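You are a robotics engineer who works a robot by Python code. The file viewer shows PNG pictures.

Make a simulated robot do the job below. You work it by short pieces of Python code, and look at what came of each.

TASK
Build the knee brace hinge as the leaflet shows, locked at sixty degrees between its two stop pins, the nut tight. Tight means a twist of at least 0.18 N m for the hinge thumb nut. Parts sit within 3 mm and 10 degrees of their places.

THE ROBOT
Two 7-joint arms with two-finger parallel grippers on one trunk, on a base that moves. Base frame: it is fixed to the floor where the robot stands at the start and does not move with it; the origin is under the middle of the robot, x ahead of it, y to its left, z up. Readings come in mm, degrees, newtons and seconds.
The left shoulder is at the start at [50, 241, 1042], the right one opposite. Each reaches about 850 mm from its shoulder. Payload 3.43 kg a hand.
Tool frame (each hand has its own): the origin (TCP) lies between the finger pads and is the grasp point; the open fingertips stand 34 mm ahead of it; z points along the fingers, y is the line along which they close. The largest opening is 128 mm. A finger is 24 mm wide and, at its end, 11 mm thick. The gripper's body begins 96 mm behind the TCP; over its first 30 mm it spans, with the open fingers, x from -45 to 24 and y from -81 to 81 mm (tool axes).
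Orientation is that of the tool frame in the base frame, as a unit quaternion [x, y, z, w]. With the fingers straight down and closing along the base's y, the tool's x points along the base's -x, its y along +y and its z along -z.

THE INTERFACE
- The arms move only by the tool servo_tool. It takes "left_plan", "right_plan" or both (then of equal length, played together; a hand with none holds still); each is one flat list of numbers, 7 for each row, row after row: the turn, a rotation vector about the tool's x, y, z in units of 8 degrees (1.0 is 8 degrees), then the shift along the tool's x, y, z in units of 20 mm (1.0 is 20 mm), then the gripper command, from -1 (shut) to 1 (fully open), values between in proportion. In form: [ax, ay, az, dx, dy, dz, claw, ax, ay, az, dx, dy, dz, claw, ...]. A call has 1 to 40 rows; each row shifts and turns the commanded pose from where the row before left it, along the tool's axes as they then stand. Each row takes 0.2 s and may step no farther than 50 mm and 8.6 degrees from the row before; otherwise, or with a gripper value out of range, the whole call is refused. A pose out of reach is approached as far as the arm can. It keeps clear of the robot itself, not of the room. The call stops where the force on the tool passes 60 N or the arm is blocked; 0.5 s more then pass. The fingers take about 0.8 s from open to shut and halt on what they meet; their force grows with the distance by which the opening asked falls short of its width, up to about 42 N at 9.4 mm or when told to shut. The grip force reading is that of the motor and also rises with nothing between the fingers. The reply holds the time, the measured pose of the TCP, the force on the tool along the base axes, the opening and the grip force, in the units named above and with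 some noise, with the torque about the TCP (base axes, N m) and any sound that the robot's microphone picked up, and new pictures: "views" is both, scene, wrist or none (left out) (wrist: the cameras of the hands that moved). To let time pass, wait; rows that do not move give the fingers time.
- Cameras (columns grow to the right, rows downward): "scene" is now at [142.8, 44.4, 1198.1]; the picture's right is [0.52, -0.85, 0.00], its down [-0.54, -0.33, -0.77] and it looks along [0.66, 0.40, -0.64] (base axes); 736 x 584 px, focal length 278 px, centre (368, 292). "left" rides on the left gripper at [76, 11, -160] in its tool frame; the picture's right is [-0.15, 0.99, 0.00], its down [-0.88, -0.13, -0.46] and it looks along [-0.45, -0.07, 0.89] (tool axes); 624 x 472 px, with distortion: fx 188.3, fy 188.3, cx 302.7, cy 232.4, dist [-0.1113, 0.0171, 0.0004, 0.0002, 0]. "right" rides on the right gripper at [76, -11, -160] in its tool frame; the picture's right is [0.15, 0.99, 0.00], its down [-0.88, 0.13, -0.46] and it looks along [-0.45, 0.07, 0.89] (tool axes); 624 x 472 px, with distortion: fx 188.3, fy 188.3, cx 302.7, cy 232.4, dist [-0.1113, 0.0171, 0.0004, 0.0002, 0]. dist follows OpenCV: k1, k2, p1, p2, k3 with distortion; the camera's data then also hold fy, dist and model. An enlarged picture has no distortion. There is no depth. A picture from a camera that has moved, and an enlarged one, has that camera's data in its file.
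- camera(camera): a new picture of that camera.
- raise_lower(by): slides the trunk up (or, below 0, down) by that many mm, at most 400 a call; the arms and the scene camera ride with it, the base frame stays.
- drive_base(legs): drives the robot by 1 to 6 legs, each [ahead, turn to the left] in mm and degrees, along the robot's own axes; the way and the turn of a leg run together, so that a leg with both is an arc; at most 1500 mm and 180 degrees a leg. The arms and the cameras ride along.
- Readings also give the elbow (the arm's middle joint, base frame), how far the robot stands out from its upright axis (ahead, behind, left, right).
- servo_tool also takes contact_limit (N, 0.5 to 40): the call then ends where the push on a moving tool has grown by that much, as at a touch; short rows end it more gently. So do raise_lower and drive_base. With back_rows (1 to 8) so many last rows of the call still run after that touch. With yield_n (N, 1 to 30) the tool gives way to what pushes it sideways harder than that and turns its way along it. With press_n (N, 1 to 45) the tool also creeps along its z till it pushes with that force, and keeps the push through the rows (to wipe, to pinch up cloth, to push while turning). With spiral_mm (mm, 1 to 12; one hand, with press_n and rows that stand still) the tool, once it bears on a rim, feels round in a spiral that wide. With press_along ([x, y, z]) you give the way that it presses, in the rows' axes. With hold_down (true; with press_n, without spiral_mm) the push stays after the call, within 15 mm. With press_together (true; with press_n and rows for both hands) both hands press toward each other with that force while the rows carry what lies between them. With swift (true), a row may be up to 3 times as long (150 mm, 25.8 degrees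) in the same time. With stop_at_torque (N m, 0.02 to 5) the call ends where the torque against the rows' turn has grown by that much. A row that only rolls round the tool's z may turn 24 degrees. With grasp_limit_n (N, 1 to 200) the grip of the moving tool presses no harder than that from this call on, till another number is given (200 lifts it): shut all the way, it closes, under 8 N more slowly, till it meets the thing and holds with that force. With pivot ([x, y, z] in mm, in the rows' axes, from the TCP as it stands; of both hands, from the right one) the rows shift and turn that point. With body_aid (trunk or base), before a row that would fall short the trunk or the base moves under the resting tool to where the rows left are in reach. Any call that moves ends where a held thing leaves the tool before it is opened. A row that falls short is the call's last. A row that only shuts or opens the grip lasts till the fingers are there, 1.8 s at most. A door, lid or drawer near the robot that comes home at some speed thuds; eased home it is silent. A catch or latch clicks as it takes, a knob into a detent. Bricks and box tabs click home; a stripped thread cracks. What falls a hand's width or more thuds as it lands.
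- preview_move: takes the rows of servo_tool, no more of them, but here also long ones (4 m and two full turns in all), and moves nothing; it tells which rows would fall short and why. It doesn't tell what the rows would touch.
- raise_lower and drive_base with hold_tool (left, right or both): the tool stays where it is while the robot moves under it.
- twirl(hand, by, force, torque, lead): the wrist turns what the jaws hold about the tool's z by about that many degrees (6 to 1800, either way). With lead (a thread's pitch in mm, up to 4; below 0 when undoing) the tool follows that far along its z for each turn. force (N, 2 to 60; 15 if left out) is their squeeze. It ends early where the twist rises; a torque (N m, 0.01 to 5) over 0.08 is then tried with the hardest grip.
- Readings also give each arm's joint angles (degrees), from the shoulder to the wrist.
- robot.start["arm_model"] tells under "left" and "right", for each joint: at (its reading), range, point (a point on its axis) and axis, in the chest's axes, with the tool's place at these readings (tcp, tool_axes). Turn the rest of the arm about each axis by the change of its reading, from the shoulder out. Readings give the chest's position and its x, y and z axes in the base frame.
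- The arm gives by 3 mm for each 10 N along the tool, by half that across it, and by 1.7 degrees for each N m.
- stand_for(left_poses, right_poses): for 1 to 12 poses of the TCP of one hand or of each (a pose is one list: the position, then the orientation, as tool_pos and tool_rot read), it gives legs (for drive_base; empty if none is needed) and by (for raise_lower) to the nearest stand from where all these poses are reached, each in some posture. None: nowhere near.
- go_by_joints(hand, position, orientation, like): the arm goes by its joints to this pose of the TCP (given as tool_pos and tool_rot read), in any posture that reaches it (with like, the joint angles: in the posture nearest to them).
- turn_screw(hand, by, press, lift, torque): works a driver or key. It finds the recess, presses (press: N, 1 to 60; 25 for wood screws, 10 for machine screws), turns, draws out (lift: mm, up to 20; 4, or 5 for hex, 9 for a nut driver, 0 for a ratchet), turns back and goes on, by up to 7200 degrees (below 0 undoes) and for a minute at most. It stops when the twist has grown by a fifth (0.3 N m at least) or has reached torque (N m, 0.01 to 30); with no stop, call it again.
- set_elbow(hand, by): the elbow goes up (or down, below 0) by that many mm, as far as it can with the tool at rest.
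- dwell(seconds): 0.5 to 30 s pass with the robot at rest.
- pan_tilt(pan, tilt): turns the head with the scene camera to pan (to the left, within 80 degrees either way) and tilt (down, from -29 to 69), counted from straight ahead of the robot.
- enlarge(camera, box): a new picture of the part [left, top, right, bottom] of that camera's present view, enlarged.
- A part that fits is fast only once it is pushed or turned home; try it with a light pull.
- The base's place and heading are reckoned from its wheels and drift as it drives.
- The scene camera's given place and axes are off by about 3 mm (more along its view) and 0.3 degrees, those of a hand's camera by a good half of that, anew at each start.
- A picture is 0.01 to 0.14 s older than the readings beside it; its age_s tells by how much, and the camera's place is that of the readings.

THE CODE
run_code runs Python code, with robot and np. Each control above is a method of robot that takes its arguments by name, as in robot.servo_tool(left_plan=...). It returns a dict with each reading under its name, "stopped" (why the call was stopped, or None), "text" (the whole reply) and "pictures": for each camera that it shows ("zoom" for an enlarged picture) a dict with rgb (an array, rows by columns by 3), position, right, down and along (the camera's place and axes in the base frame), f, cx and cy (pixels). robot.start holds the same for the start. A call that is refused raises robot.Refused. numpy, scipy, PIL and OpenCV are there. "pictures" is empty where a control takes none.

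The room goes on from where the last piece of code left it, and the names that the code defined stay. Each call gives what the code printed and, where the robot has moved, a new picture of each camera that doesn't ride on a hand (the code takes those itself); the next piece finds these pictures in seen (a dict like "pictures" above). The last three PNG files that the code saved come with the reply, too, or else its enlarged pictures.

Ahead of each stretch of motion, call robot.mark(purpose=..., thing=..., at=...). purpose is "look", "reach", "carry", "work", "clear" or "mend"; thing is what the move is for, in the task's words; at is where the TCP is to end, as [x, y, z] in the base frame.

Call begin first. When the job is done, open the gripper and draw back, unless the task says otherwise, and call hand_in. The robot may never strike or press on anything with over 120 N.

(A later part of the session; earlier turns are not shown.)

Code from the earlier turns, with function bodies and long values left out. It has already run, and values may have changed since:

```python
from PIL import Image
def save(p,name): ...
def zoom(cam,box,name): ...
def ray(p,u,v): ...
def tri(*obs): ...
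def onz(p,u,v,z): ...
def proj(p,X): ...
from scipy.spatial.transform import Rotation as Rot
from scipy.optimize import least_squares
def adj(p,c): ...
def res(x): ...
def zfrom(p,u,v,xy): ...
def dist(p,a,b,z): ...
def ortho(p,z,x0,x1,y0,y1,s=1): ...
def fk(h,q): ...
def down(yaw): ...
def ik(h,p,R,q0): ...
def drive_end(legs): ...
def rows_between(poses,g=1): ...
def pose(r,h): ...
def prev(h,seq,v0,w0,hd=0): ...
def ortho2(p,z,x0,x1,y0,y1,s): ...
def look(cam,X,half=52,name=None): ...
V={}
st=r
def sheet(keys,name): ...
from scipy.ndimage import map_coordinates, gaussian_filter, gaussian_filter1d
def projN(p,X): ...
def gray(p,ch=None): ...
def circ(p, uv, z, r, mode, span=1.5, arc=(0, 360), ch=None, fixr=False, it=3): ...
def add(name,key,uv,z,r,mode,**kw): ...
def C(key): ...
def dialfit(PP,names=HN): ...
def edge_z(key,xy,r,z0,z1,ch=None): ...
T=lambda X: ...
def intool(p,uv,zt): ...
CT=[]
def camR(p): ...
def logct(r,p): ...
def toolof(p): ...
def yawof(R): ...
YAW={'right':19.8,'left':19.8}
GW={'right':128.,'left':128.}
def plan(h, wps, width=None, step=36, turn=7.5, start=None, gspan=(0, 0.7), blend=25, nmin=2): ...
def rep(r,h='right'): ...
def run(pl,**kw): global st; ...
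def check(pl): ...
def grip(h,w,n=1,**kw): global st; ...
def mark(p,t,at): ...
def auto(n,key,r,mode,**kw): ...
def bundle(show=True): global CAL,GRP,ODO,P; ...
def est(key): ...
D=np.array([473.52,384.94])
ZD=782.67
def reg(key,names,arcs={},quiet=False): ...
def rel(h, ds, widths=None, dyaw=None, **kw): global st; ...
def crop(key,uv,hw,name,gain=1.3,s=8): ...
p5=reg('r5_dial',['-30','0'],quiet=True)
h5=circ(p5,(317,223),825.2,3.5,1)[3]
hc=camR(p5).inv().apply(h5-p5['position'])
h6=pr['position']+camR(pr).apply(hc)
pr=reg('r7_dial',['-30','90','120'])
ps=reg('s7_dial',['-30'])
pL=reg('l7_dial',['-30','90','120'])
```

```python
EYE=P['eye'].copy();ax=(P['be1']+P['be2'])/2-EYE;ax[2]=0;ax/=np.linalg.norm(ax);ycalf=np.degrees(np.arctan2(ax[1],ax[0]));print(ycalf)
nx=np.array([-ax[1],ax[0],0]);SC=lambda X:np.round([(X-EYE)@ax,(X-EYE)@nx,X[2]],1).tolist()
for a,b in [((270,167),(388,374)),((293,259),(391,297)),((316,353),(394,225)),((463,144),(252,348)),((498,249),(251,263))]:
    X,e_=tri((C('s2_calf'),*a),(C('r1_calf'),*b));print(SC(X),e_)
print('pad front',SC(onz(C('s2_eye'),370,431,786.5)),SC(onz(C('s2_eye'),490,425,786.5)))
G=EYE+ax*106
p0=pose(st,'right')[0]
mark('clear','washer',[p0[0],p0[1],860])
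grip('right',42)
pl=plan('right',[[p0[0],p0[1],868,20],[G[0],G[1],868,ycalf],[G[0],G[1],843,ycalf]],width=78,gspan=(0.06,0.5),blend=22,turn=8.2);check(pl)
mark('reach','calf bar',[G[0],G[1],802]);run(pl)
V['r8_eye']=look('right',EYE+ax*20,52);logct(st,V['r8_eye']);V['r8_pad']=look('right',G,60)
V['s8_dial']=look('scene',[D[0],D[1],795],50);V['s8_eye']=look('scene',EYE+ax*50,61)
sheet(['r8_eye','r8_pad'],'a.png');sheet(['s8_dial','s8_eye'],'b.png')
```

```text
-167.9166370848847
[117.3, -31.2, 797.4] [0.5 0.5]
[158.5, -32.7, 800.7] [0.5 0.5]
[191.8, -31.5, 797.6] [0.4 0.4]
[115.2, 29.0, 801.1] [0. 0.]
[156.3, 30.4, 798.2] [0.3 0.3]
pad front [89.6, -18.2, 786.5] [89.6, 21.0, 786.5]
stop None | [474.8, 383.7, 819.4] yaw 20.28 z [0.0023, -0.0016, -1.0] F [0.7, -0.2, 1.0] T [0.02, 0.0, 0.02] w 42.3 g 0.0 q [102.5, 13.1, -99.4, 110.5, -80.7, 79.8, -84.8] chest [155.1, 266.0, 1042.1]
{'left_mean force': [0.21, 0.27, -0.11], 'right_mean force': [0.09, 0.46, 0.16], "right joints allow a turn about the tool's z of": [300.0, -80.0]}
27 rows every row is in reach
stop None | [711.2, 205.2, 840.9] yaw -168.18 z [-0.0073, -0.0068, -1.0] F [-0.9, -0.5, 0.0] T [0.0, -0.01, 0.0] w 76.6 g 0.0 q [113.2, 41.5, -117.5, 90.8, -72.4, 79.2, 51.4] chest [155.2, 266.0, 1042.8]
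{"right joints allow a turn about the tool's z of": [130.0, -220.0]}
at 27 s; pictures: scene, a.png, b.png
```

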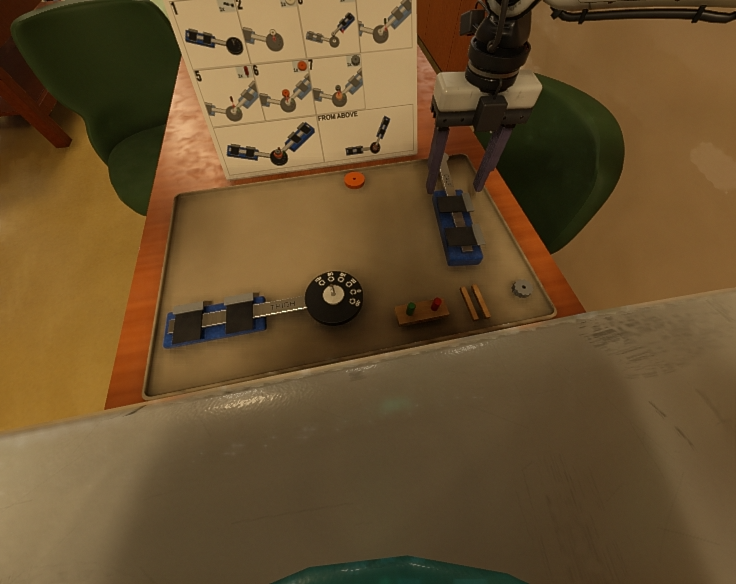

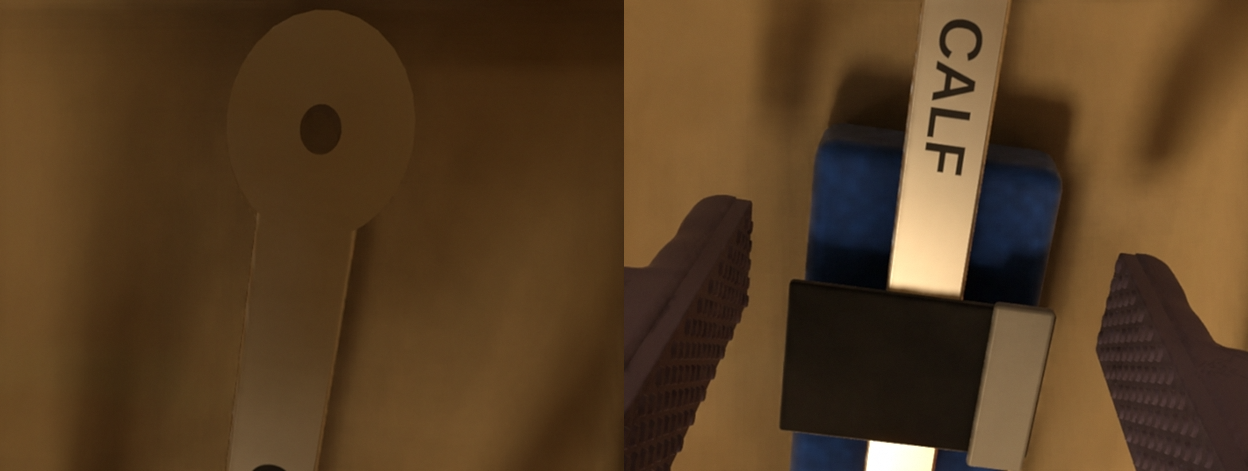

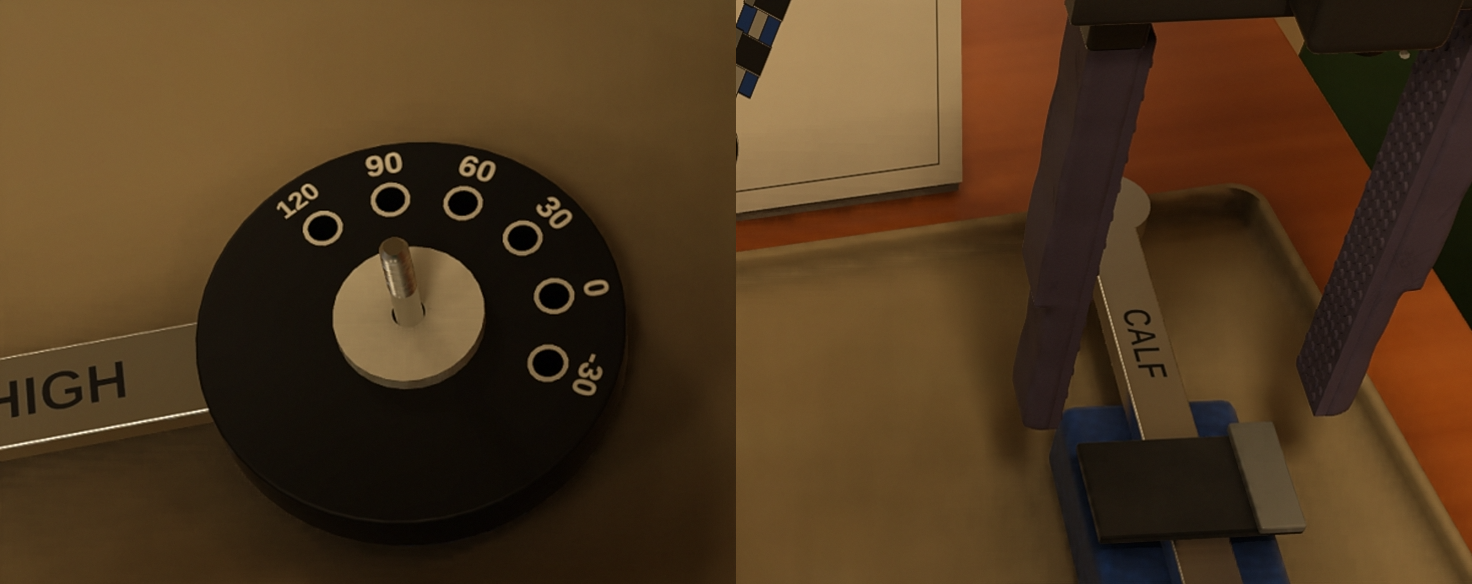

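```python
e=est('r8_eye');print(e[0],yawof(e[1]),e[1].apply([0,0,1]).round(4).tolist(),CT[-1][0])
p=C('r8_eye');q=circ(p,(321,129),794.5,3.5,1);print(q,EYE)
sh=(EYE-q[3]);print('shift',sh)
pp=C('r8_pad');pp['position']=pp['position']+sh
for n,uv,z in [('strapL',(166,282),798),('strapR',(432,313),799),('padL',(187,215),785),('padR',(428,240),785),('padF',(250,146),786),('padFb',(250,127),762),('barL',(281,140),794.5),('barR',(364,150),794.5),('barL',(265,280),794.5),('barR',(340,290),794.5)]: print(n,SC(onz(pp,*uv,z)))
print('tcp',SC(e[0]+sh))
```

```text
[709.8 205.3 842.1] -168.1331737841439 [-0.007, -0.0064, -1.0] [  75.5  -11.2 -161.8]
(array([320.2, 129.1]), np.float64(3.552191319916895), 0.0012872885482861918, array([813. , 227.3, 794.5])) [817.2 228.2 794.5]
shift [ 4.2  0.9 -0. ]
strapL [115.6, -30.6, 798.0]
strapR [114.4, 30.6, 799.0]
padL [103.6, -28.3, 785.0]
padR [101.8, 28.8, 785.0]
padF [85.2, -15.4, 786.0]
padFb [86.8, -16.6, 762.0]
barL [80.8, -8.7, 794.5]
barR [80.4, 9.3, 794.5]
barL [113.4, -8.4, 794.5]
barR [113.5, 9.2, 794.5]
tcp [105.4, -0.1, 842.0]
at 27 s; pictures: none, as the robot has not moved
```

```python
G=EYE+ax*99.5
pl=plan('right',[[G[0],G[1],828,ycalf],[G[0],G[1],803,ycalf]],start=(e[0]+sh,e[1]),step=25,width=72,blend=10);run(pl)
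V['r9_eye']=look('right',EYE+ax*20,52);logct(st,V['r9_eye']);V['r9_pad']=look('right',G,60)
p=C('r9_eye');q=circ(p,projN(p,EYE-sh),794.5,3.5,1,span=2.5);e=est('r9_eye');print(q,SC(e[0]+EYE-q[3]))
sheet(['r9_eye','r9_pad'],'a.png')
```

```text
stop None | [718.7, 208.9, 801.6] yaw -168.18 z [0.0051, 0.0086, -1.0] F [-1.0, 0.4, 0.3] T [0.0, 0.03, -0.02] w 71.0 g 0.1 q [108.9, 41.3, -118.4, 90.2, -75.6, 74.2, 51.5] chest [155.1, 265.9, 1042.8]
{"right joints allow a turn about the tool's z of": [130.0, -220.0]}
(array([316.5, 104.5]), np.float64(3.5620094209829696), 0.0021324497678290033, array([812.8, 228. , 794.5])) [98.1, -1.3, 803.4]
at 28 s; pictures: scene, a.png
```

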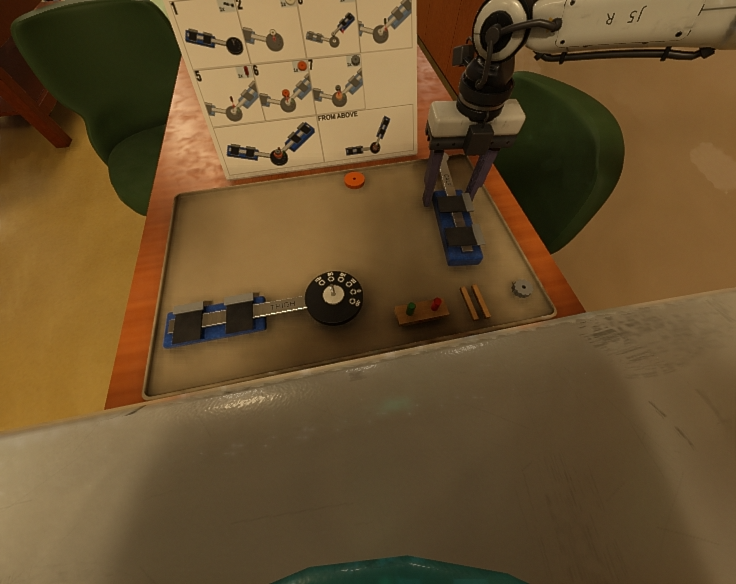

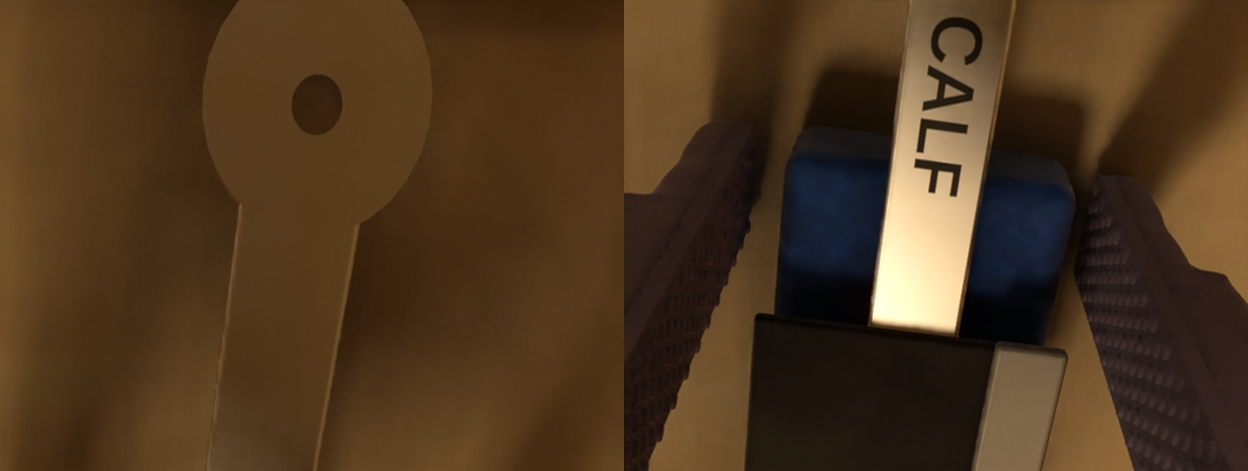

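```python
grip('right',0,grasp_limit_n=200)
assert 50<st['right_width']<62
V['r10_eye']=look('right',EYE+ax*20,52);logct(st,V['r10_eye'])
p=C('r10_eye');q=circ(p,projN(p,EYE-sh),794.5,3.5,1,span=2.5);e=est('r10_eye');eye_t=e[1].inv().apply(q[3]-e[0]);eye_c=camR(p).inv().apply(q[3]-p['position']);print(q,eye_t)
A60=-9.92
tgt=np.r_[D,815.2+8+7]-down(A60).apply(eye_t);print(tgt)
p0=pose(st,'right')[0]
pl=plan('right',[[p0[0],p0[1],868,ycalf],[tgt[0]+25,tgt[1]-25,868,A60-12],[tgt[0],tgt[1],862,A60],[tgt[0],tgt[1],tgt[2],A60]],blend=22,turn=7.8);check(pl)
# where the two ends of the bar pass, in table coordinates
p,R=pose(st,'right')
for row in np.array(pl['rows']).reshape(-1,7):
    p=p+R.apply(row[3:6]*20);R=R*Rot.from_rotvec(np.radians(row[:3]*8));f=lambda X:Rot.from_euler('z',-20,degrees=True).apply(X)
    print(f(p+R.apply([114,0,17])),f(p+R.apply([-147,0,42])))
```

```text
stop None | [718.6, 209.0, 801.7] yaw -168.18 z [0.0073, 0.0068, -1.0] F [0.5, -0.2, -0.4] T [0.0, -0.05, -0.03] w 57.3 g 42.2 q [108.9, 41.2, -118.3, 90.2, -75.6, 74.2, 51.6] chest [155.1, 266.0, 1042.8]
{'left_mean force': [0.15, 0.09, 0.05], 'right_mean force': [0.36, -0.09, 0.42], "right joints allow a turn about the tool's z of": [130.0, -220.0]}
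(array([302.2, 102.3]), np.float64(3.5613671277576877), 0.0018494138914499914, array([812.3, 230.1, 794.5])) [97.9 -1.1  9.5]
[570.1 369.2 839.7]
25 rows every row is in reach
[859.7 -65.4 797.5] [601.6 -28.4 770.3]
[859.8 -65.3 821.2] [601.6 -28.7 794.1]
[859.4 -59.5 848.6] [600.1 -31.4 821.5]
[856.7 -37.5 851.9] [595.9 -41.2 824.8]
[851.7 -13.3 851.9] [593.8 -52.  824.8]
[844.8  10.6 851.9] [594.4 -62.4 824.9]
[835.8  33.9 851.8] [597.5 -72.  824.9]
[825.   56.3 851.8] [603.  -80.5 825. ]
[812.4  77.7 851.7] [610.7 -87.7 825.1]
[798.2  97.8 851.6] [620.6 -93.1 825.2]
[782.7 116.4 851.5] [632.2 -96.7 825.3]
[765.9 133.3 851.5] [645.3 -98.  825.4]
[748.2 148.4 851.4] [659.7 -97.  825.5]
[729.8 161.6 851.3] [675.  -93.6 825.6]
[710.9 172.7 851.2] [690.9 -87.5 825.7]
[691.9 181.8 851.1] [706.9 -78.8 825.8]
[673.  188.8 851.1] [722.8 -67.4 825.9]
[654.5 193.8 851. ] [738.2 -53.4 826. ]
[636.7 196.9 851. ] [752.7 -36.9 826. ]
[619.8 198.1 851. ] [766.1 -18.  826.1]
[604.  197.6 851. ] [778.    3.  826.1]
[588.1 198.6 850. ] [786.5  29.1 825.1]
[569.8 206.  846.4] [789.2  64.6 821.5]
[563.2 208.8 834.5] [789.4  78.6 809.6]
[563.2 208.8 822.7] [789.4  78.6 797.7]
at 29 s; pictures: scene, 178_zoom.png
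```

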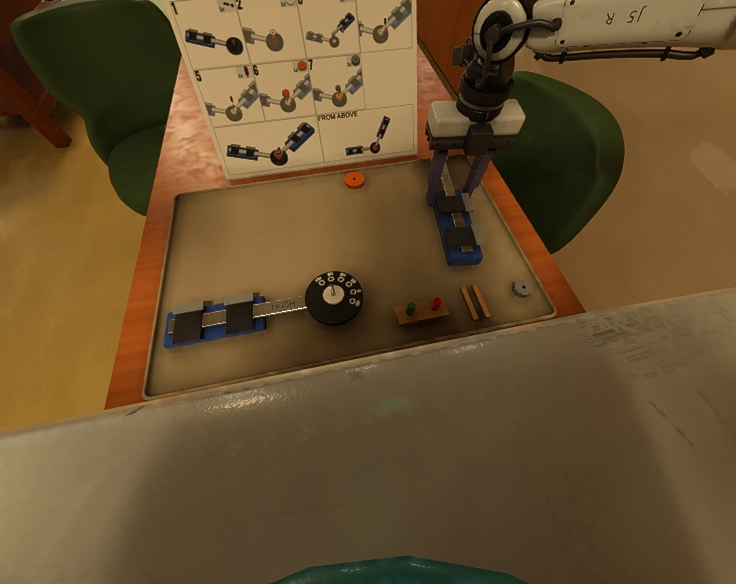

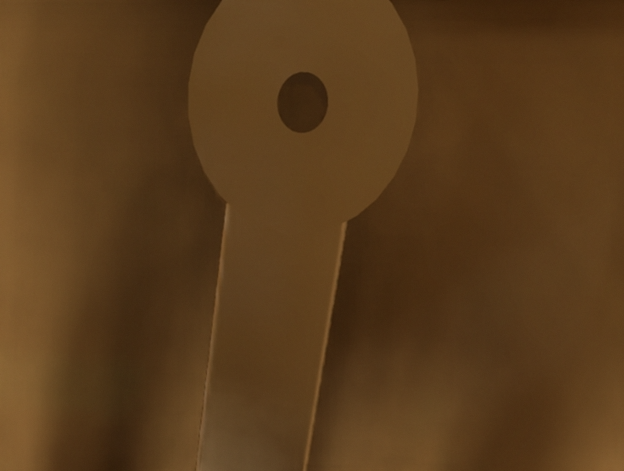

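```python
mark('carry','calf bar',[tgt[0],tgt[1],803]);run(pl)
def views(n,X=None):
    X=[D[0],D[1],805] if X is None else X
    V[f'r{n}_dial']=look('right',X,52,'a.png');logct(st,V[f'r{n}_dial'])
    V[f'l{n}_dial']=look('left',X,40);V[f's{n}_dial']=look('scene',X,50);sheet([f'l{n}_dial',f's{n}_dial'],'b.png')
views(11)
```

```text
stop stopped in row 4 (right hand): the held thing left the tool; the commanded pose is now the measured one | [711.7, 216.7, 870.2] yaw -160.19 z [-0.0007, 0.0039, -1.0] F [0.5, -0.8, -0.3] T [-0.03, 0.02, 0.0] w 17.9 g 0.0 q [115.3, 40.5, -115.5, 89.6, -70.6, 82.0, 43.5] chest [155.2, 266.0, 1042.3]
{"right joints allow a turn about the tool's z of": [140.0, -210.0], 'stopped in row 4 (right hand)': 'the held thing left the tool; the commanded pose is now the measured one'}
at 31 s; pictures: scene, a.png, b.png
```

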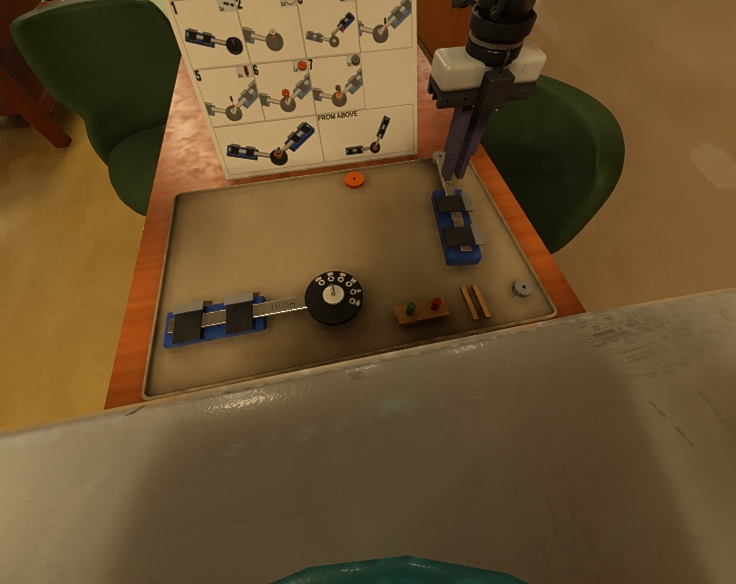

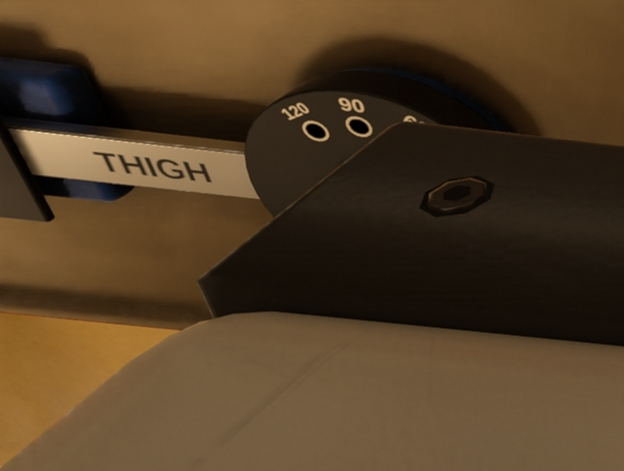

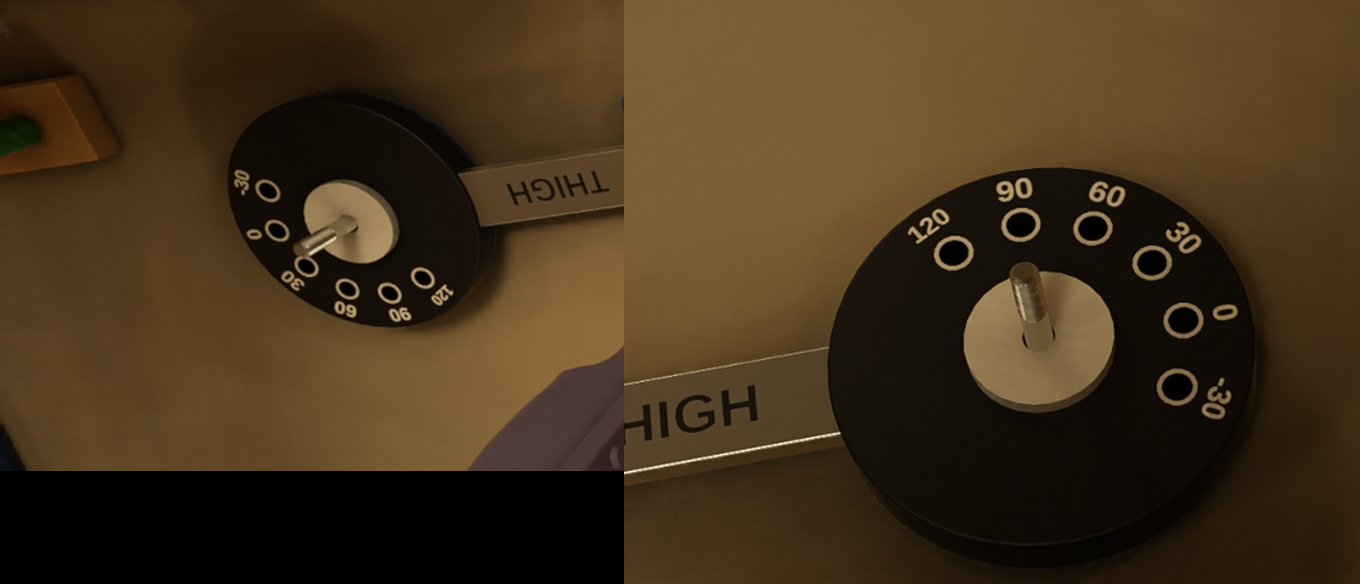

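```python
print(st['text']);print(np.array(pl['rows']).reshape(-1,7)[:5].round(2).tolist())
V['r11_eye']=look('right',EYE+ax*20,52);V['r11_pad']=look('right',G,60);V['s11_calf']=look('scene',[650,195,794],61);V['s11_eye']=look('scene',[780,222,794],61)
sheet(['r11_eye','r11_pad'],'a.png');sheet(['s2_calf','s11_calf'],'b.png');sheet(['s2_eye','s11_eye'],'c.png')
```

```text
clock: 30.6
left_tool_pos: [323.7, 671.1, 1071.2]
left_tool_rot: [-0.172, 0.985, 0.0, -0.001]
left_force: [0.5, 0.2, -0.4]
left_ft_torque: [0.02, -0.02, 0.02]
left_width: 127.9
left_grip_force: 0.1
left_joint angles: [1.7, 124.2, 33.2, 112.4, -43.9, 103.1, -142.0]
left_elbow: [46.4, 748.8, 1226.1]
right_tool_pos: [711.7, 216.7, 870.2]
right_tool_rot: [0.985, 0.172, 0.0, -0.002]
right_force: [0.5, -0.8, -0.3]
right_ft_torque: [-0.03, 0.02, 0.0]
right_width: 17.9
right_grip_force: 0.0
right_joint angles: [115.3, 40.5, -115.5, 89.6, -70.6, 82.0, 43.5]
right_elbow: [562.0, -46.1, 1138.7]
right joints allow a turn about the tool's z of: [140.0, -210.0]
trunk travel left (down, up): [-214.0, 187.0]
robot x, y, heading: [153.7, 263.4, 19.9]
stands out: [607.0, 280.0, 566.0, 501.0]
chest position: [155.2, 266.0, 1042.3]
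chest axes: [[0.9408, 0.3391, -0.0001], [-0.3391, 0.9408, 0.0], [0.0001, 0.0, 1.0]]
head pan, tilt: [-12.0, 62.0]
stopped in row 4 (right hand): the held thing left the tool; the commanded pose is now the measured one
[[-0.0, -0.0, -0.01, 0.01, -0.0, -0.59, -1.0], [-0.0, -0.0, -0.01, 0.01, -0.01, -1.19, -1.0], [-0.0, -0.0, -0.23, -0.05, -0.1, -1.37, -1.0], [-0.0, -0.0, -0.87, -0.21, -0.38, -0.17, -1.0], [-0.0, -0.0, -0.96, -0.18, -0.45, 0.0, -1.0]]
at 31 s; pictures: a.png, b.png, c.png
```

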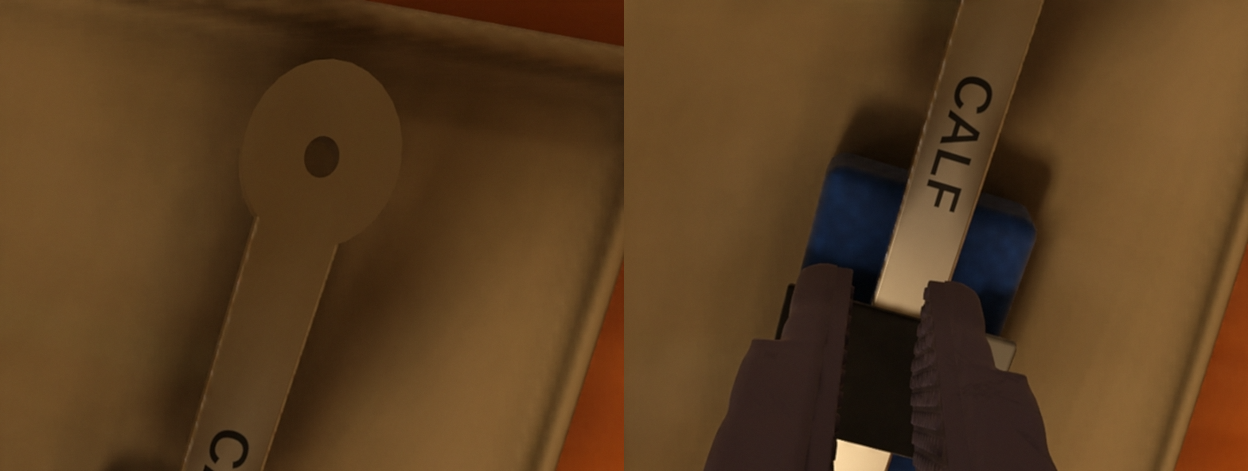

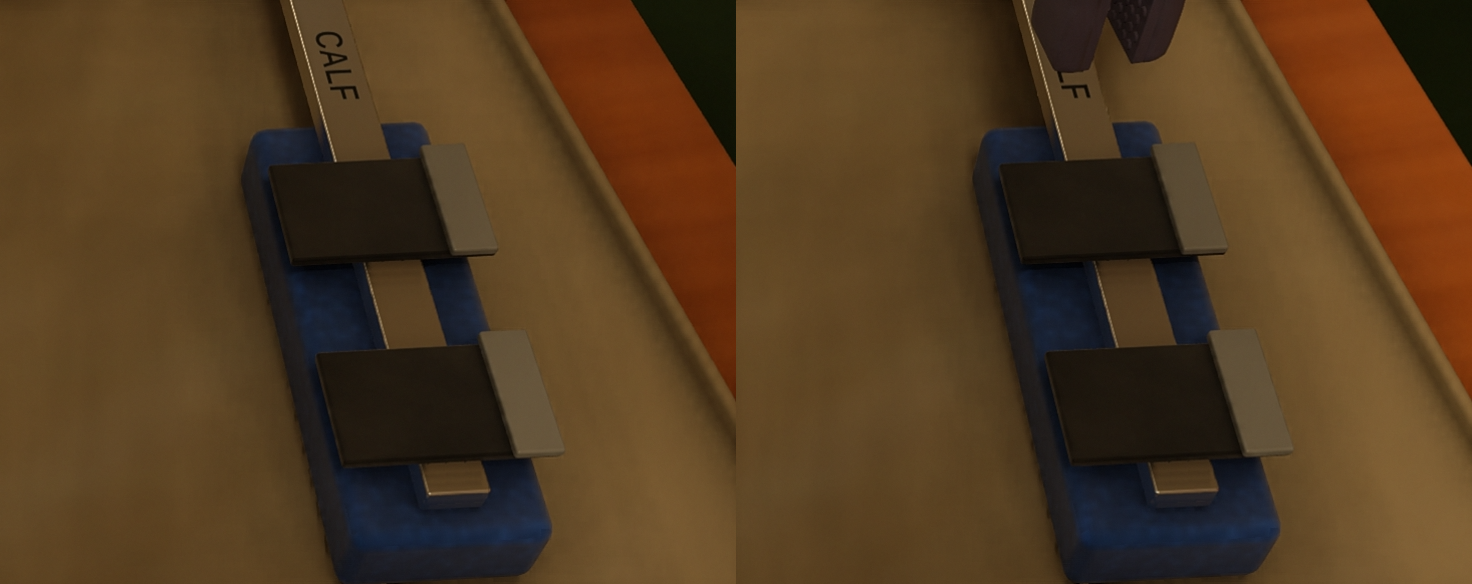

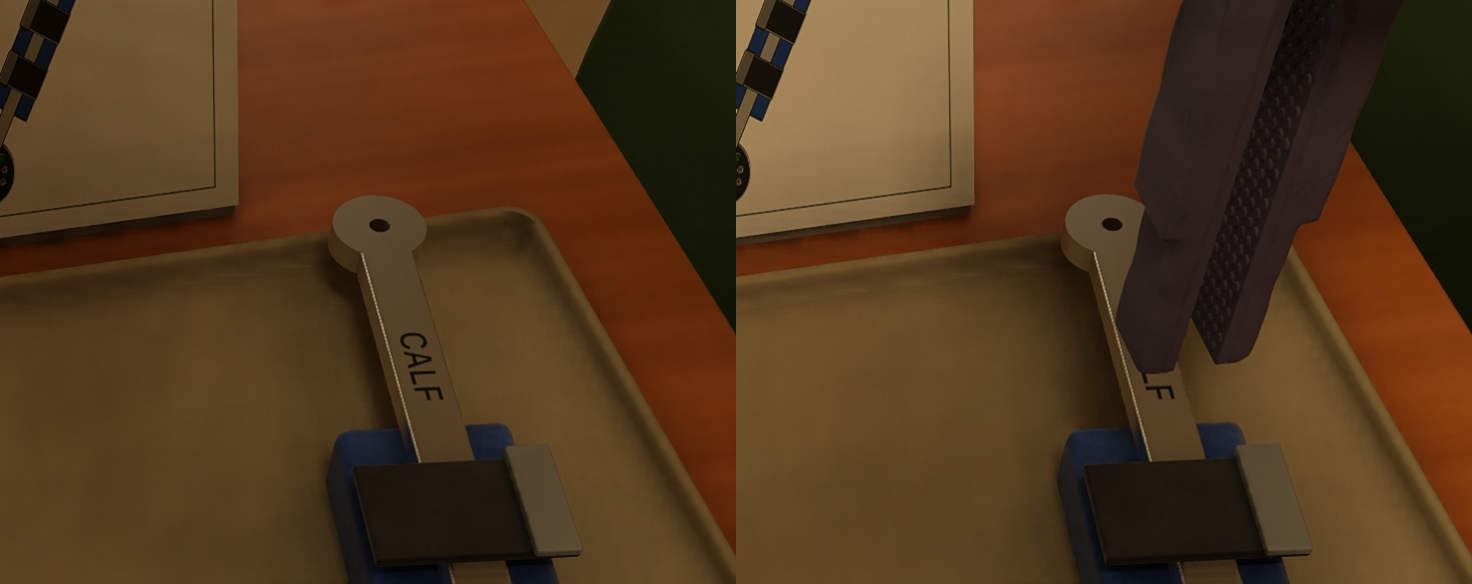

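```python
e=est('r11_eye');p=C('r11_eye');q=circ(p,(322,157),794.5,3.5,1);E2=q[3];print(q,e[0],yawof(e[1]))
def baredges(p,E,ang,z,ss,half=9,span=2.5):
    g=gray(p);a=np.array([np.cos(np.radians(ang)),np.sin(np.radians(ang)),0]);n=np.array([-a[1],a[0],0]);out=[]
    for s_ in ss:
        m=[]
        for sg in (-1,1):
            t=sg*half+np.linspace(-span,span,101);I=0
            for ds in (-1,-.5,0,.5,1):
                q=projN(p,np.r_[E[:2],z]+a*(s_+ds)+t[:,None]*n);I=I+map_coordinates(g,[q[:,1],q[:,0]],order=1,mode='nearest')
            m.append(t[np.abs(np.gradient(gaussian_filter1d(I,3,mode='nearest'))).argmax()])
        out.append([s_,(m[0]+m[1])/2,m[1]-m[0]])
    return np.array(out)
b=baredges(C('r11_pad'),E2,ycalf,794.5,[50,60,70,80,90,100,110]);print(b.round(2).tolist())
y2=ycalf+np.degrees(np.median(b[3:,1]/b[3:,0]));print(y2)
ax2=np.array([np.cos(np.radians(y2)),np.sin(np.radians(y2)),0]);G=E2+ax2*99.5
GW['right']=17.9;YAW['right']=-160
mark('mend','calf bar',[G[0],G[1],821])
pl=plan('right',[[G[0],G[1],846,y2],[G[0],G[1],833,y2]],start=e,step=20,width=32,gspan=(0,0.4),blend=10);run(pl)
V['r12_eye']=look('right',E2+ax2*20,52);logct(st,V['r12_eye']);V['r12_pad']=look('right',G,52)
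p=C('r12_eye');q=circ(p,projN(p,E2),794.5,3.5,1,span=2.5);e=est('r12_eye');print(q,e[0],e[1].inv().apply(q[3]-e[0]))
sheet(['r12_eye','r12_pad'],'a.png')
```

```text
(array([321.2, 156.6]), np.float64(3.5531411805065685), 0.001791118498766675, array([812.3, 228.5, 794.5])) [708.7 215.3 869.9] -160.04415547393623
[[50.0, -0.2, 18.1], [60.0, -0.2, 18.1], [70.0, -0.2, 18.2], [80.0, -0.17, 18.15], [90.0, -0.12, 17.95], [100.0, 0.02, 17.65], [110.0, 0.62, 19.55]]
-167.94926384821855
stop None | [717.0, 207.8, 831.6] yaw -168.18 z [-0.0024, 0.0038, -1.0] F [-0.9, 0.3, 0.6] T [0.01, -0.01, 0.03] w 31.9 g 0.0 q [111.9, 41.3, -117.5, 89.8, -73.0, 77.8, 50.7] chest [155.1, 266.0, 1042.3]
{"right joints allow a turn about the tool's z of": [130.0, -220.0]}
(array([324.3,  97.9]), np.float64(3.547797556409141), 0.0006373394388237141, array([811.8, 228.4, 794.5])) [714.4 207.  831.8] [99.8 -0.7 37. ]
at 32 s; pictures: scene, a.png
```

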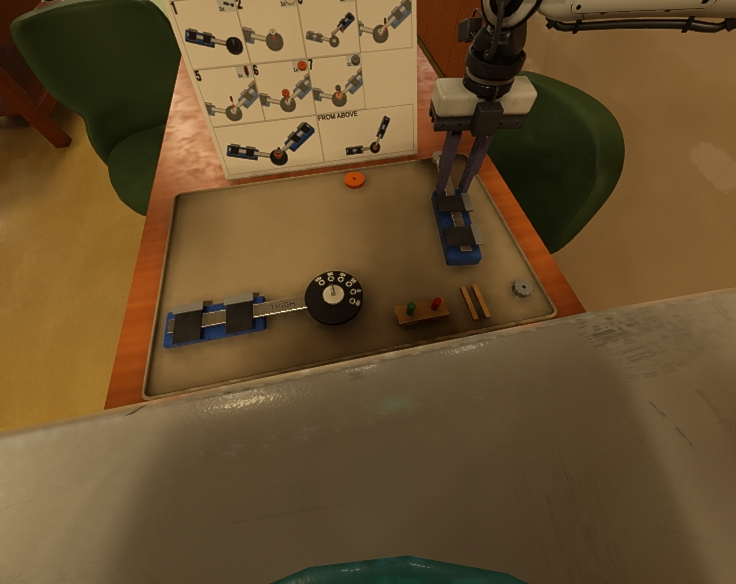

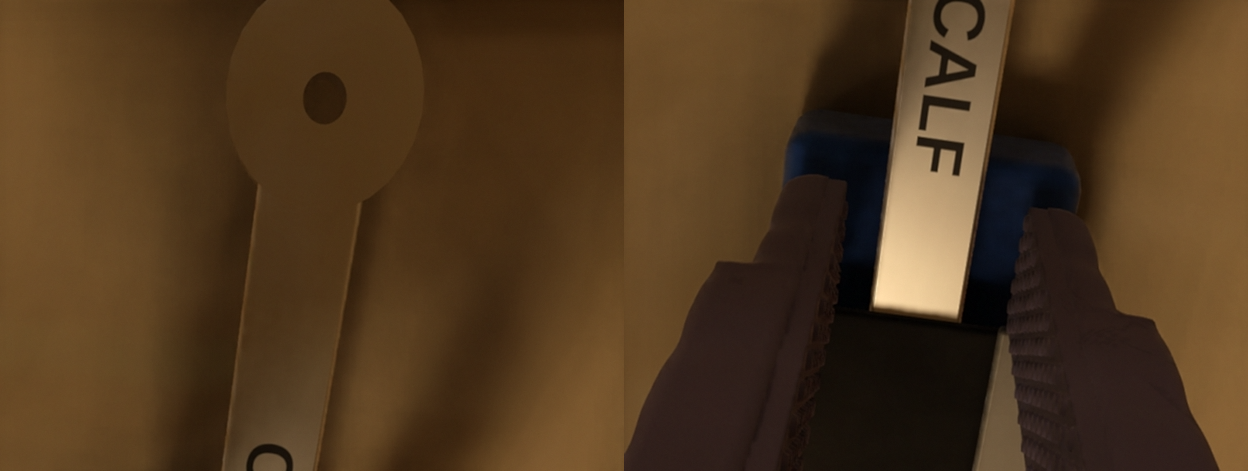

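```python
rel('right',[[0.5,0.4,-4],[0,0,-3],[0,0,-2],[0,0,-2],[0,0,-1.5]],contact_limit=4)
V['r13_pad']=look('right',G,52,'a.png');V['s13_eye']=look('scene',G,40,'b.png');print(est('r13_pad')[0])
```

```text
stop stopped in row 5 (right hand): the force on the tool changed by as much as was asked; the commanded pose now lies on the row's line, as far along as the tool got | [718.6, 207.0, 823.1] yaw -168.07 z [-0.0024, 0.0038, -1.0] F [-0.5, -0.5, 0.3] T [-0.04, 0.0, -0.03] w 31.9 g 0.0 q [110.9, 41.2, -117.7, 89.7, -73.7, 77.0, 50.7] chest [155.1, 266.0, 1042.3]
{"right joints allow a turn about the tool's z of": [130.0, -220.0], 'stopped in row 5 (right hand)': "the force on the tool changed by as much as was asked; the commanded pose now lies on the row's line, as far along as the tool got"}
[714.4 206.7 823. ]
at 34 s; pictures: scene, a.png, b.png
```

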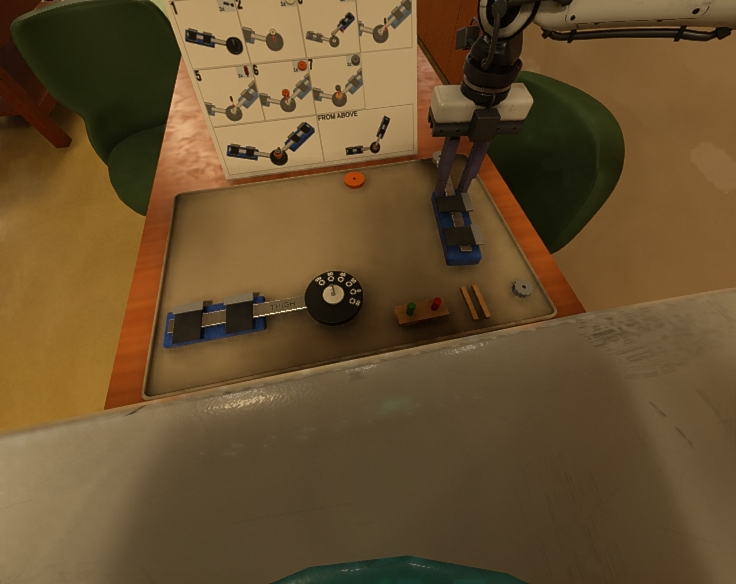

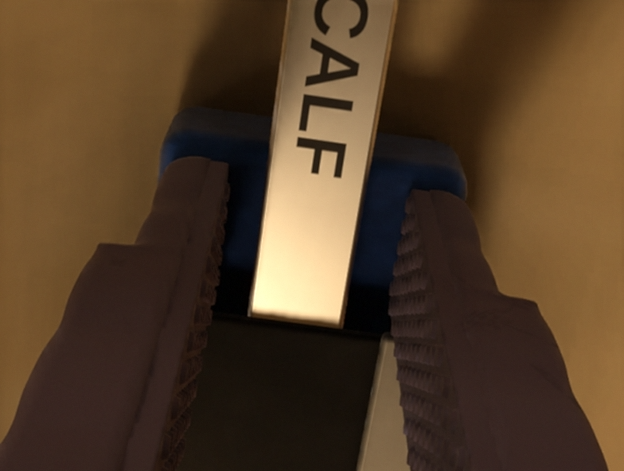

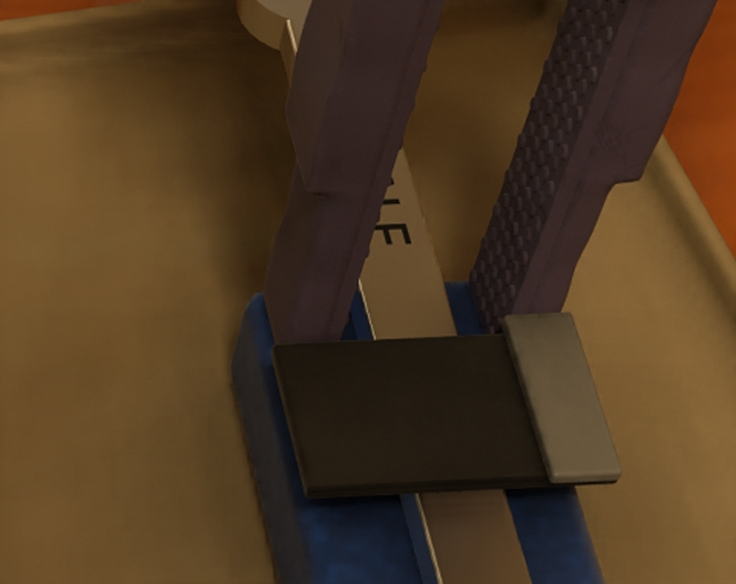

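```python
grip('right',0,grasp_limit_n=200)
V['r14_eye']=look('right',E2+ax2*20,52);logct(st,V['r14_eye'])
p=C('r14_eye');q=circ(p,projN(p,E2),794.5,3.5,1,span=2.5);e=est('r14_eye');eye_t=e[1].inv().apply(q[3]-e[0]);eye_c=camR(p).inv().apply(q[3]-p['position']);print(q,eye_t)
mark('carry','calf bar',[571,368,823])
rel('right',[[0,0,3],[0,0,7],[0,0,10]])
V['r15_eye']=look('right',E2+ax2*20+[0,0,20],52,'a.png');p=C('r15_eye');X=p['position']+camR(p).apply(eye_c)
print(X,circ(p,projN(p,X),X[2],3.5,1,span=2.5))
V['s15_calf']=look('scene',[700,205,805],80,'b.png')
```

```text
stop None | [718.6, 207.2, 823.4] yaw -168.07 z [-0.0006, 0.006, -1.0] F [-0.7, 0.4, 1.3] T [0.06, -0.03, -0.01] w 17.2 g 41.7 q [110.9, 41.3, -117.7, 89.7, -73.7, 76.9, 50.7] chest [155.1, 266.0, 1042.3]
{'left_mean force': [0.1, -0.15, -0.12], 'right_mean force': [-0.15, -0.15, 0.37], "right joints allow a turn about the tool's z of": [130.0, -220.0]}
(array([330.1, 100. ]), np.float64(3.547650464104409), 0.0016071689368779563, array([811.2, 226.6, 794.5])) [98.5  0.7 28.5]
stop None | [717.0, 208.7, 843.4] yaw -168.18 z [-0.0004, 0.004, -1.0] F [0.1, -0.3, -1.3] T [0.02, -0.12, -0.02] w 17.2 g 42.2 q [112.8, 41.4, -116.7, 89.7, -72.6, 79.3, 50.7] chest [155.2, 266.0, 1042.3]
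{"right joints allow a turn about the tool's z of": [130.0, -220.0]}
[812.  227.5 813.7] (array([330. ,  92.4]), np.float64(3.557647948444818), 0.002408898569274731, array([812. , 227.5, 813.7]))
at 36 s; pictures: scene, a.png, b.png
```

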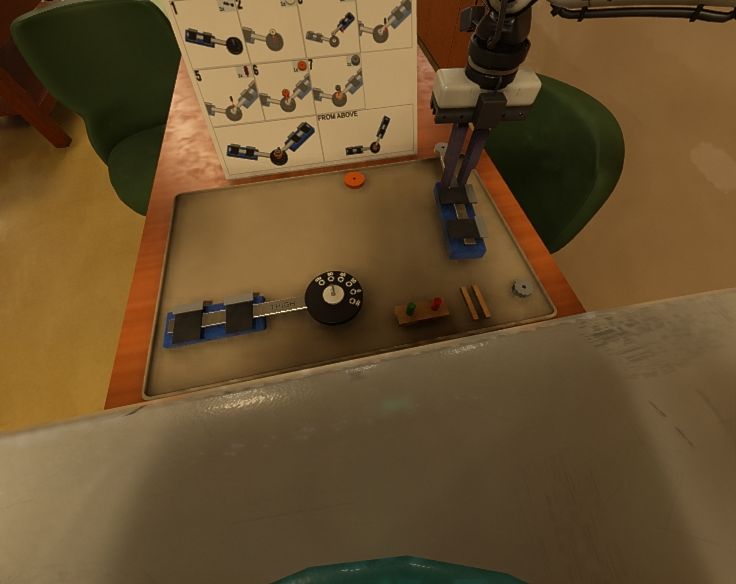

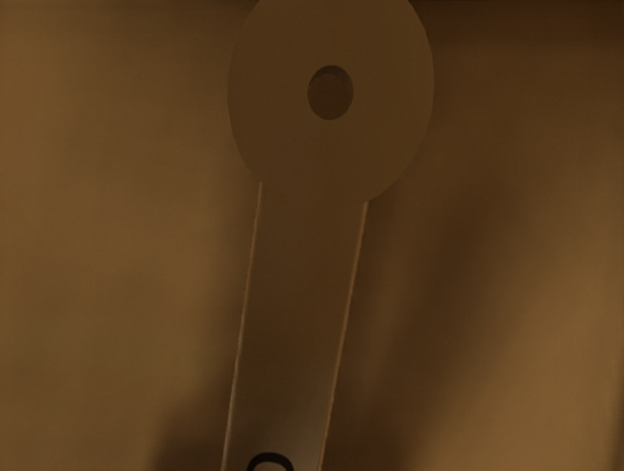

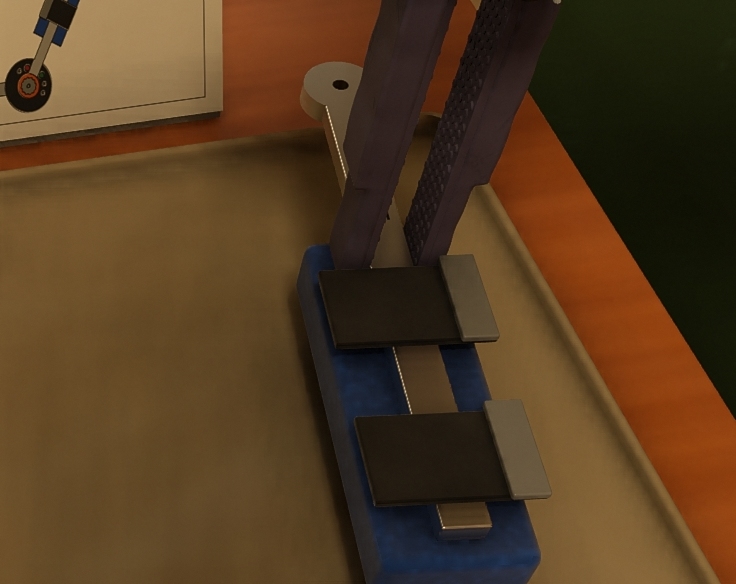

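```python
def up(h='right',p=None):
    q,R=pose(st,h);return (q if p is None else np.array(p,float),down(yawof(R)))
tgt=np.r_[D,0]-down(A60).apply([98.5,0.3,0]);tgt[2]=858
p0=pose(st,'right')[0]
pl=plan('right',[[p0[0]-15,p0[1]+20,876,ycalf+22],[tgt[0]+14,tgt[1]-16,876,A60-16],[tgt[0],tgt[1],871,A60],[tgt[0],tgt[1],tgt[2],A60]],blend=30,turn=7.5,start=up());check(pl);run(pl)
views(16,[D[0]+8,D[1],810])
```

```text
24 rows every row is in reach
stop None | [570.6, 367.6, 858.9] yaw -9.76 z [-0.008, 0.0007, -1.0] F [-0.1, -0.8, -1.7] T [0.06, 0.1, -0.02] w 17.2 g 42.0 q [105.2, 20.6, -98.7, 98.7, -76.0, 84.8, -73.9] chest [155.2, 266.0, 1042.0]
{"right joints allow a turn about the tool's z of": [270.0, -100.0]}
at 41 s; pictures: scene, a.png, b.png
```

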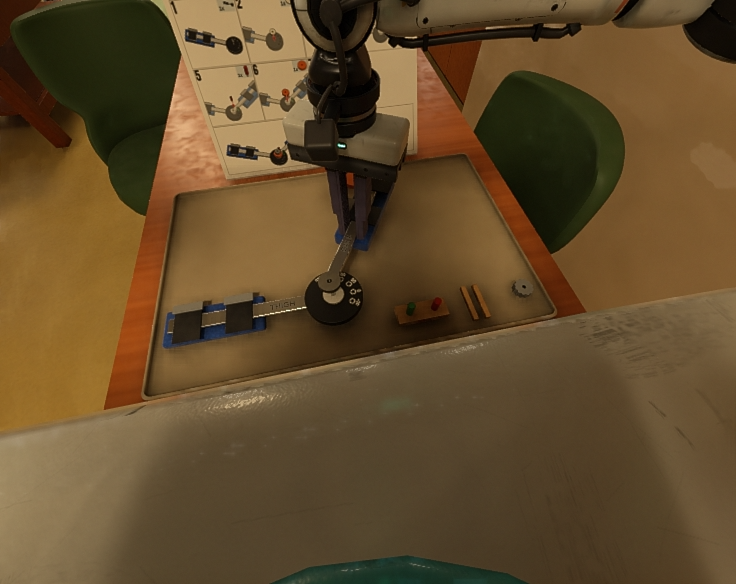

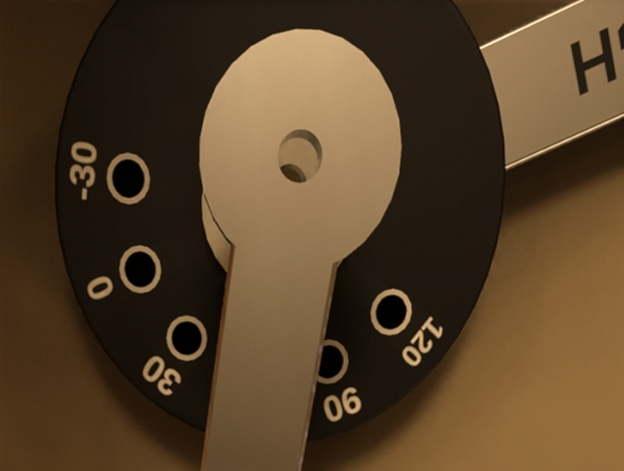

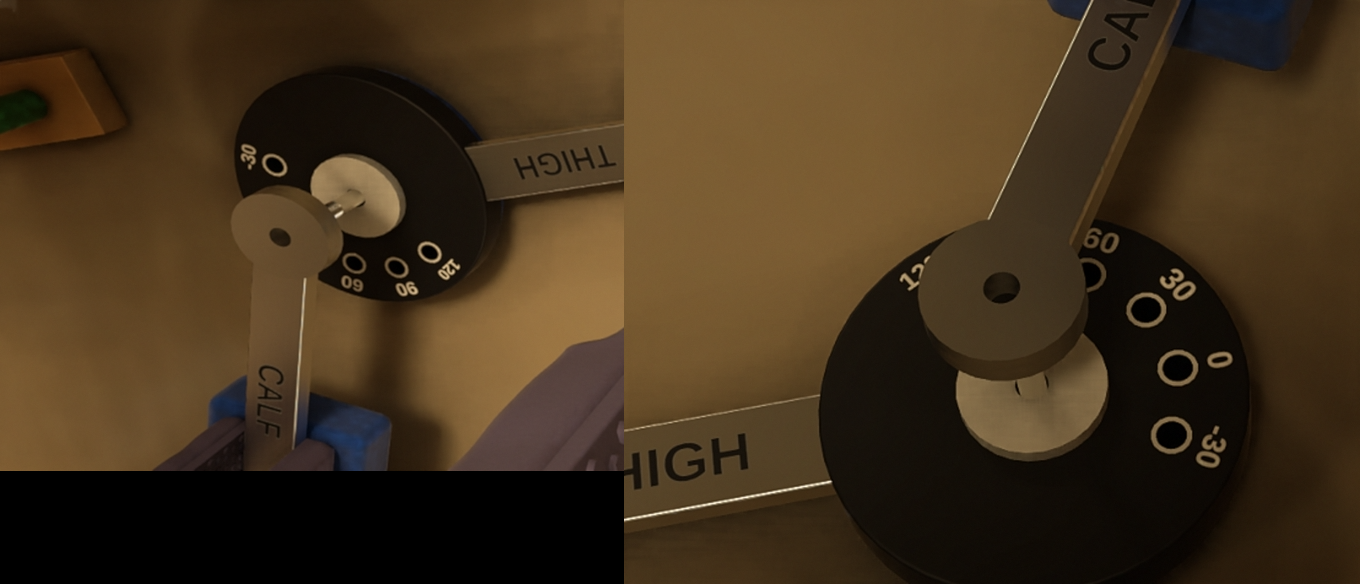

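```python
def reg(key,names,arcs={},quiet=False):
    p=C(key);obs=[]
    for n in names:
        best=None
        for dx in (-2,0,2):
            for dy in (-2,0,2):
                q,rr,e,c=circ(p,projN(p,P[n]+[dx,dy,0]),ZD,3.8,0,span=1.8,arc=arcs.get(n,(0,360)),fixr=True)
                if best is None or e<best[0]: best=(e,q)
        obs.append(best[1])
        if best[0]>0.08: print('  poor ring',key,n,best[0])
    def mk(x):
        Rz=Rot.from_euler('z',x[3],degrees=True);q=dict(p);c=np.r_[D,ZD]
        q['position']=c+Rz.apply(p['position']-c)+x[:3]
        for k in ('right','down','along'): q[k]=Rz.apply(p[k])
        return q
    sz=1.0 if p['cam']=='right' else 0.3
    s=least_squares(lambda x:np.r_[((projN(mk(x),np.array([P[n] for n in names]))-obs)/0.2).ravel(),x/[5,5,sz,0.5]],np.zeros(4))
    if not quiet: print('reg',key,np.round(s.x,2).tolist(),round(s.cost,1))
    return mk(s.x)
pr=reg('r16_dial',['-30','0','30','120']);ps=reg('s16_dial',['-30','0','30']);pL=reg('l16_dial',['-30','60','90','120'])
def hole3(obs,z,r=3.5,mode=1):
    for it in range(2):
        qs=[circ(p,uv,z,r,m) for p,uv,m in obs];X,e=tri(*[(o[0],*q[0]) for o,q in zip(obs,qs)]);z=X[2]
    print('centre-D',np.round(X[:2]-D,2).tolist(),'z',round(z,2),'err',np.round(e,2).tolist(),[(np.round(q[3][:2]-D,2).tolist(),round(q[1],2),round(q[2],2)) for q in qs]);return X
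X=hole3([(pr,(300,156),2),(ps,(377,287),1),(pL,(280,237),1)],830)
print(baredges(pr,X,A60,X[2],[20,30,40,48]).round(2).tolist());print(baredges(ps,X,A60,X[2],[25,40,60,70,80]).round(2).tolist());print(baredges(pL,X,A60,X[2],[25,40,60,70,80]).round(2).tolist())
V['r16_pad']=look('right',np.r_[D,830]+down(A60).apply([-80,0,0]),52,'a.png');pp=dict(pr)
for k in ('rgb','f','cx','cy'): pp[k]=V['r16_pad'][k]
print(baredges(pp,X,A60,X[2],[50,60,70,80,90,100]).round(2).tolist(),yawof(est('r16_dial')[1]),est('r16_dial')[1].apply([0,0,1]).round(4).tolist())
```

```text
reg r16_dial [-0.63, 2.29, -0.55, -0.0] 0.7
reg s16_dial [-0.14, 0.12, -0.07, 0.03] 0.2
reg l16_dial [0.53, 0.61, 0.11, -0.06] 0.6
centre-D [-1.85, 0.66] z 830.83 err [0.1, 0.07, 0.16] [([-1.95, 0.63], np.float64(3.53), 0.0), ([-1.91, 0.6], np.float64(3.52), 0.03), ([-1.69, 0.71], np.float64(3.45), 0.03)]
[[20.0, -0.08, 18.05], [30.0, -0.08, 18.05], [40.0, -0.12, 18.05], [48.0, 0.05, 18.3]]
[[25.0, -0.38, 16.55], [40.0, -0.4, 16.5], [60.0, -0.5, 16.5], [70.0, -0.92, 17.35], [80.0, 1.6, 19.3]]
[[25.0, 0.17, 16.95], [40.0, 0.35, 16.7], [60.0, 0.12, 17.35], [70.0, 0.35, 17.0], [80.0, 0.95, 17.9]]
[[50.0, -0.08, 17.95], [60.0, 0.25, 17.2], [70.0, -0.12, 16.55], [80.0, -0.5, 17.1], [90.0, -0.5, 18.1], [100.0, 0.12, 16.85]] -9.741584864375234 [-0.0057, -0.0023, -1.0]
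at 41 s; pictures: a.png
```

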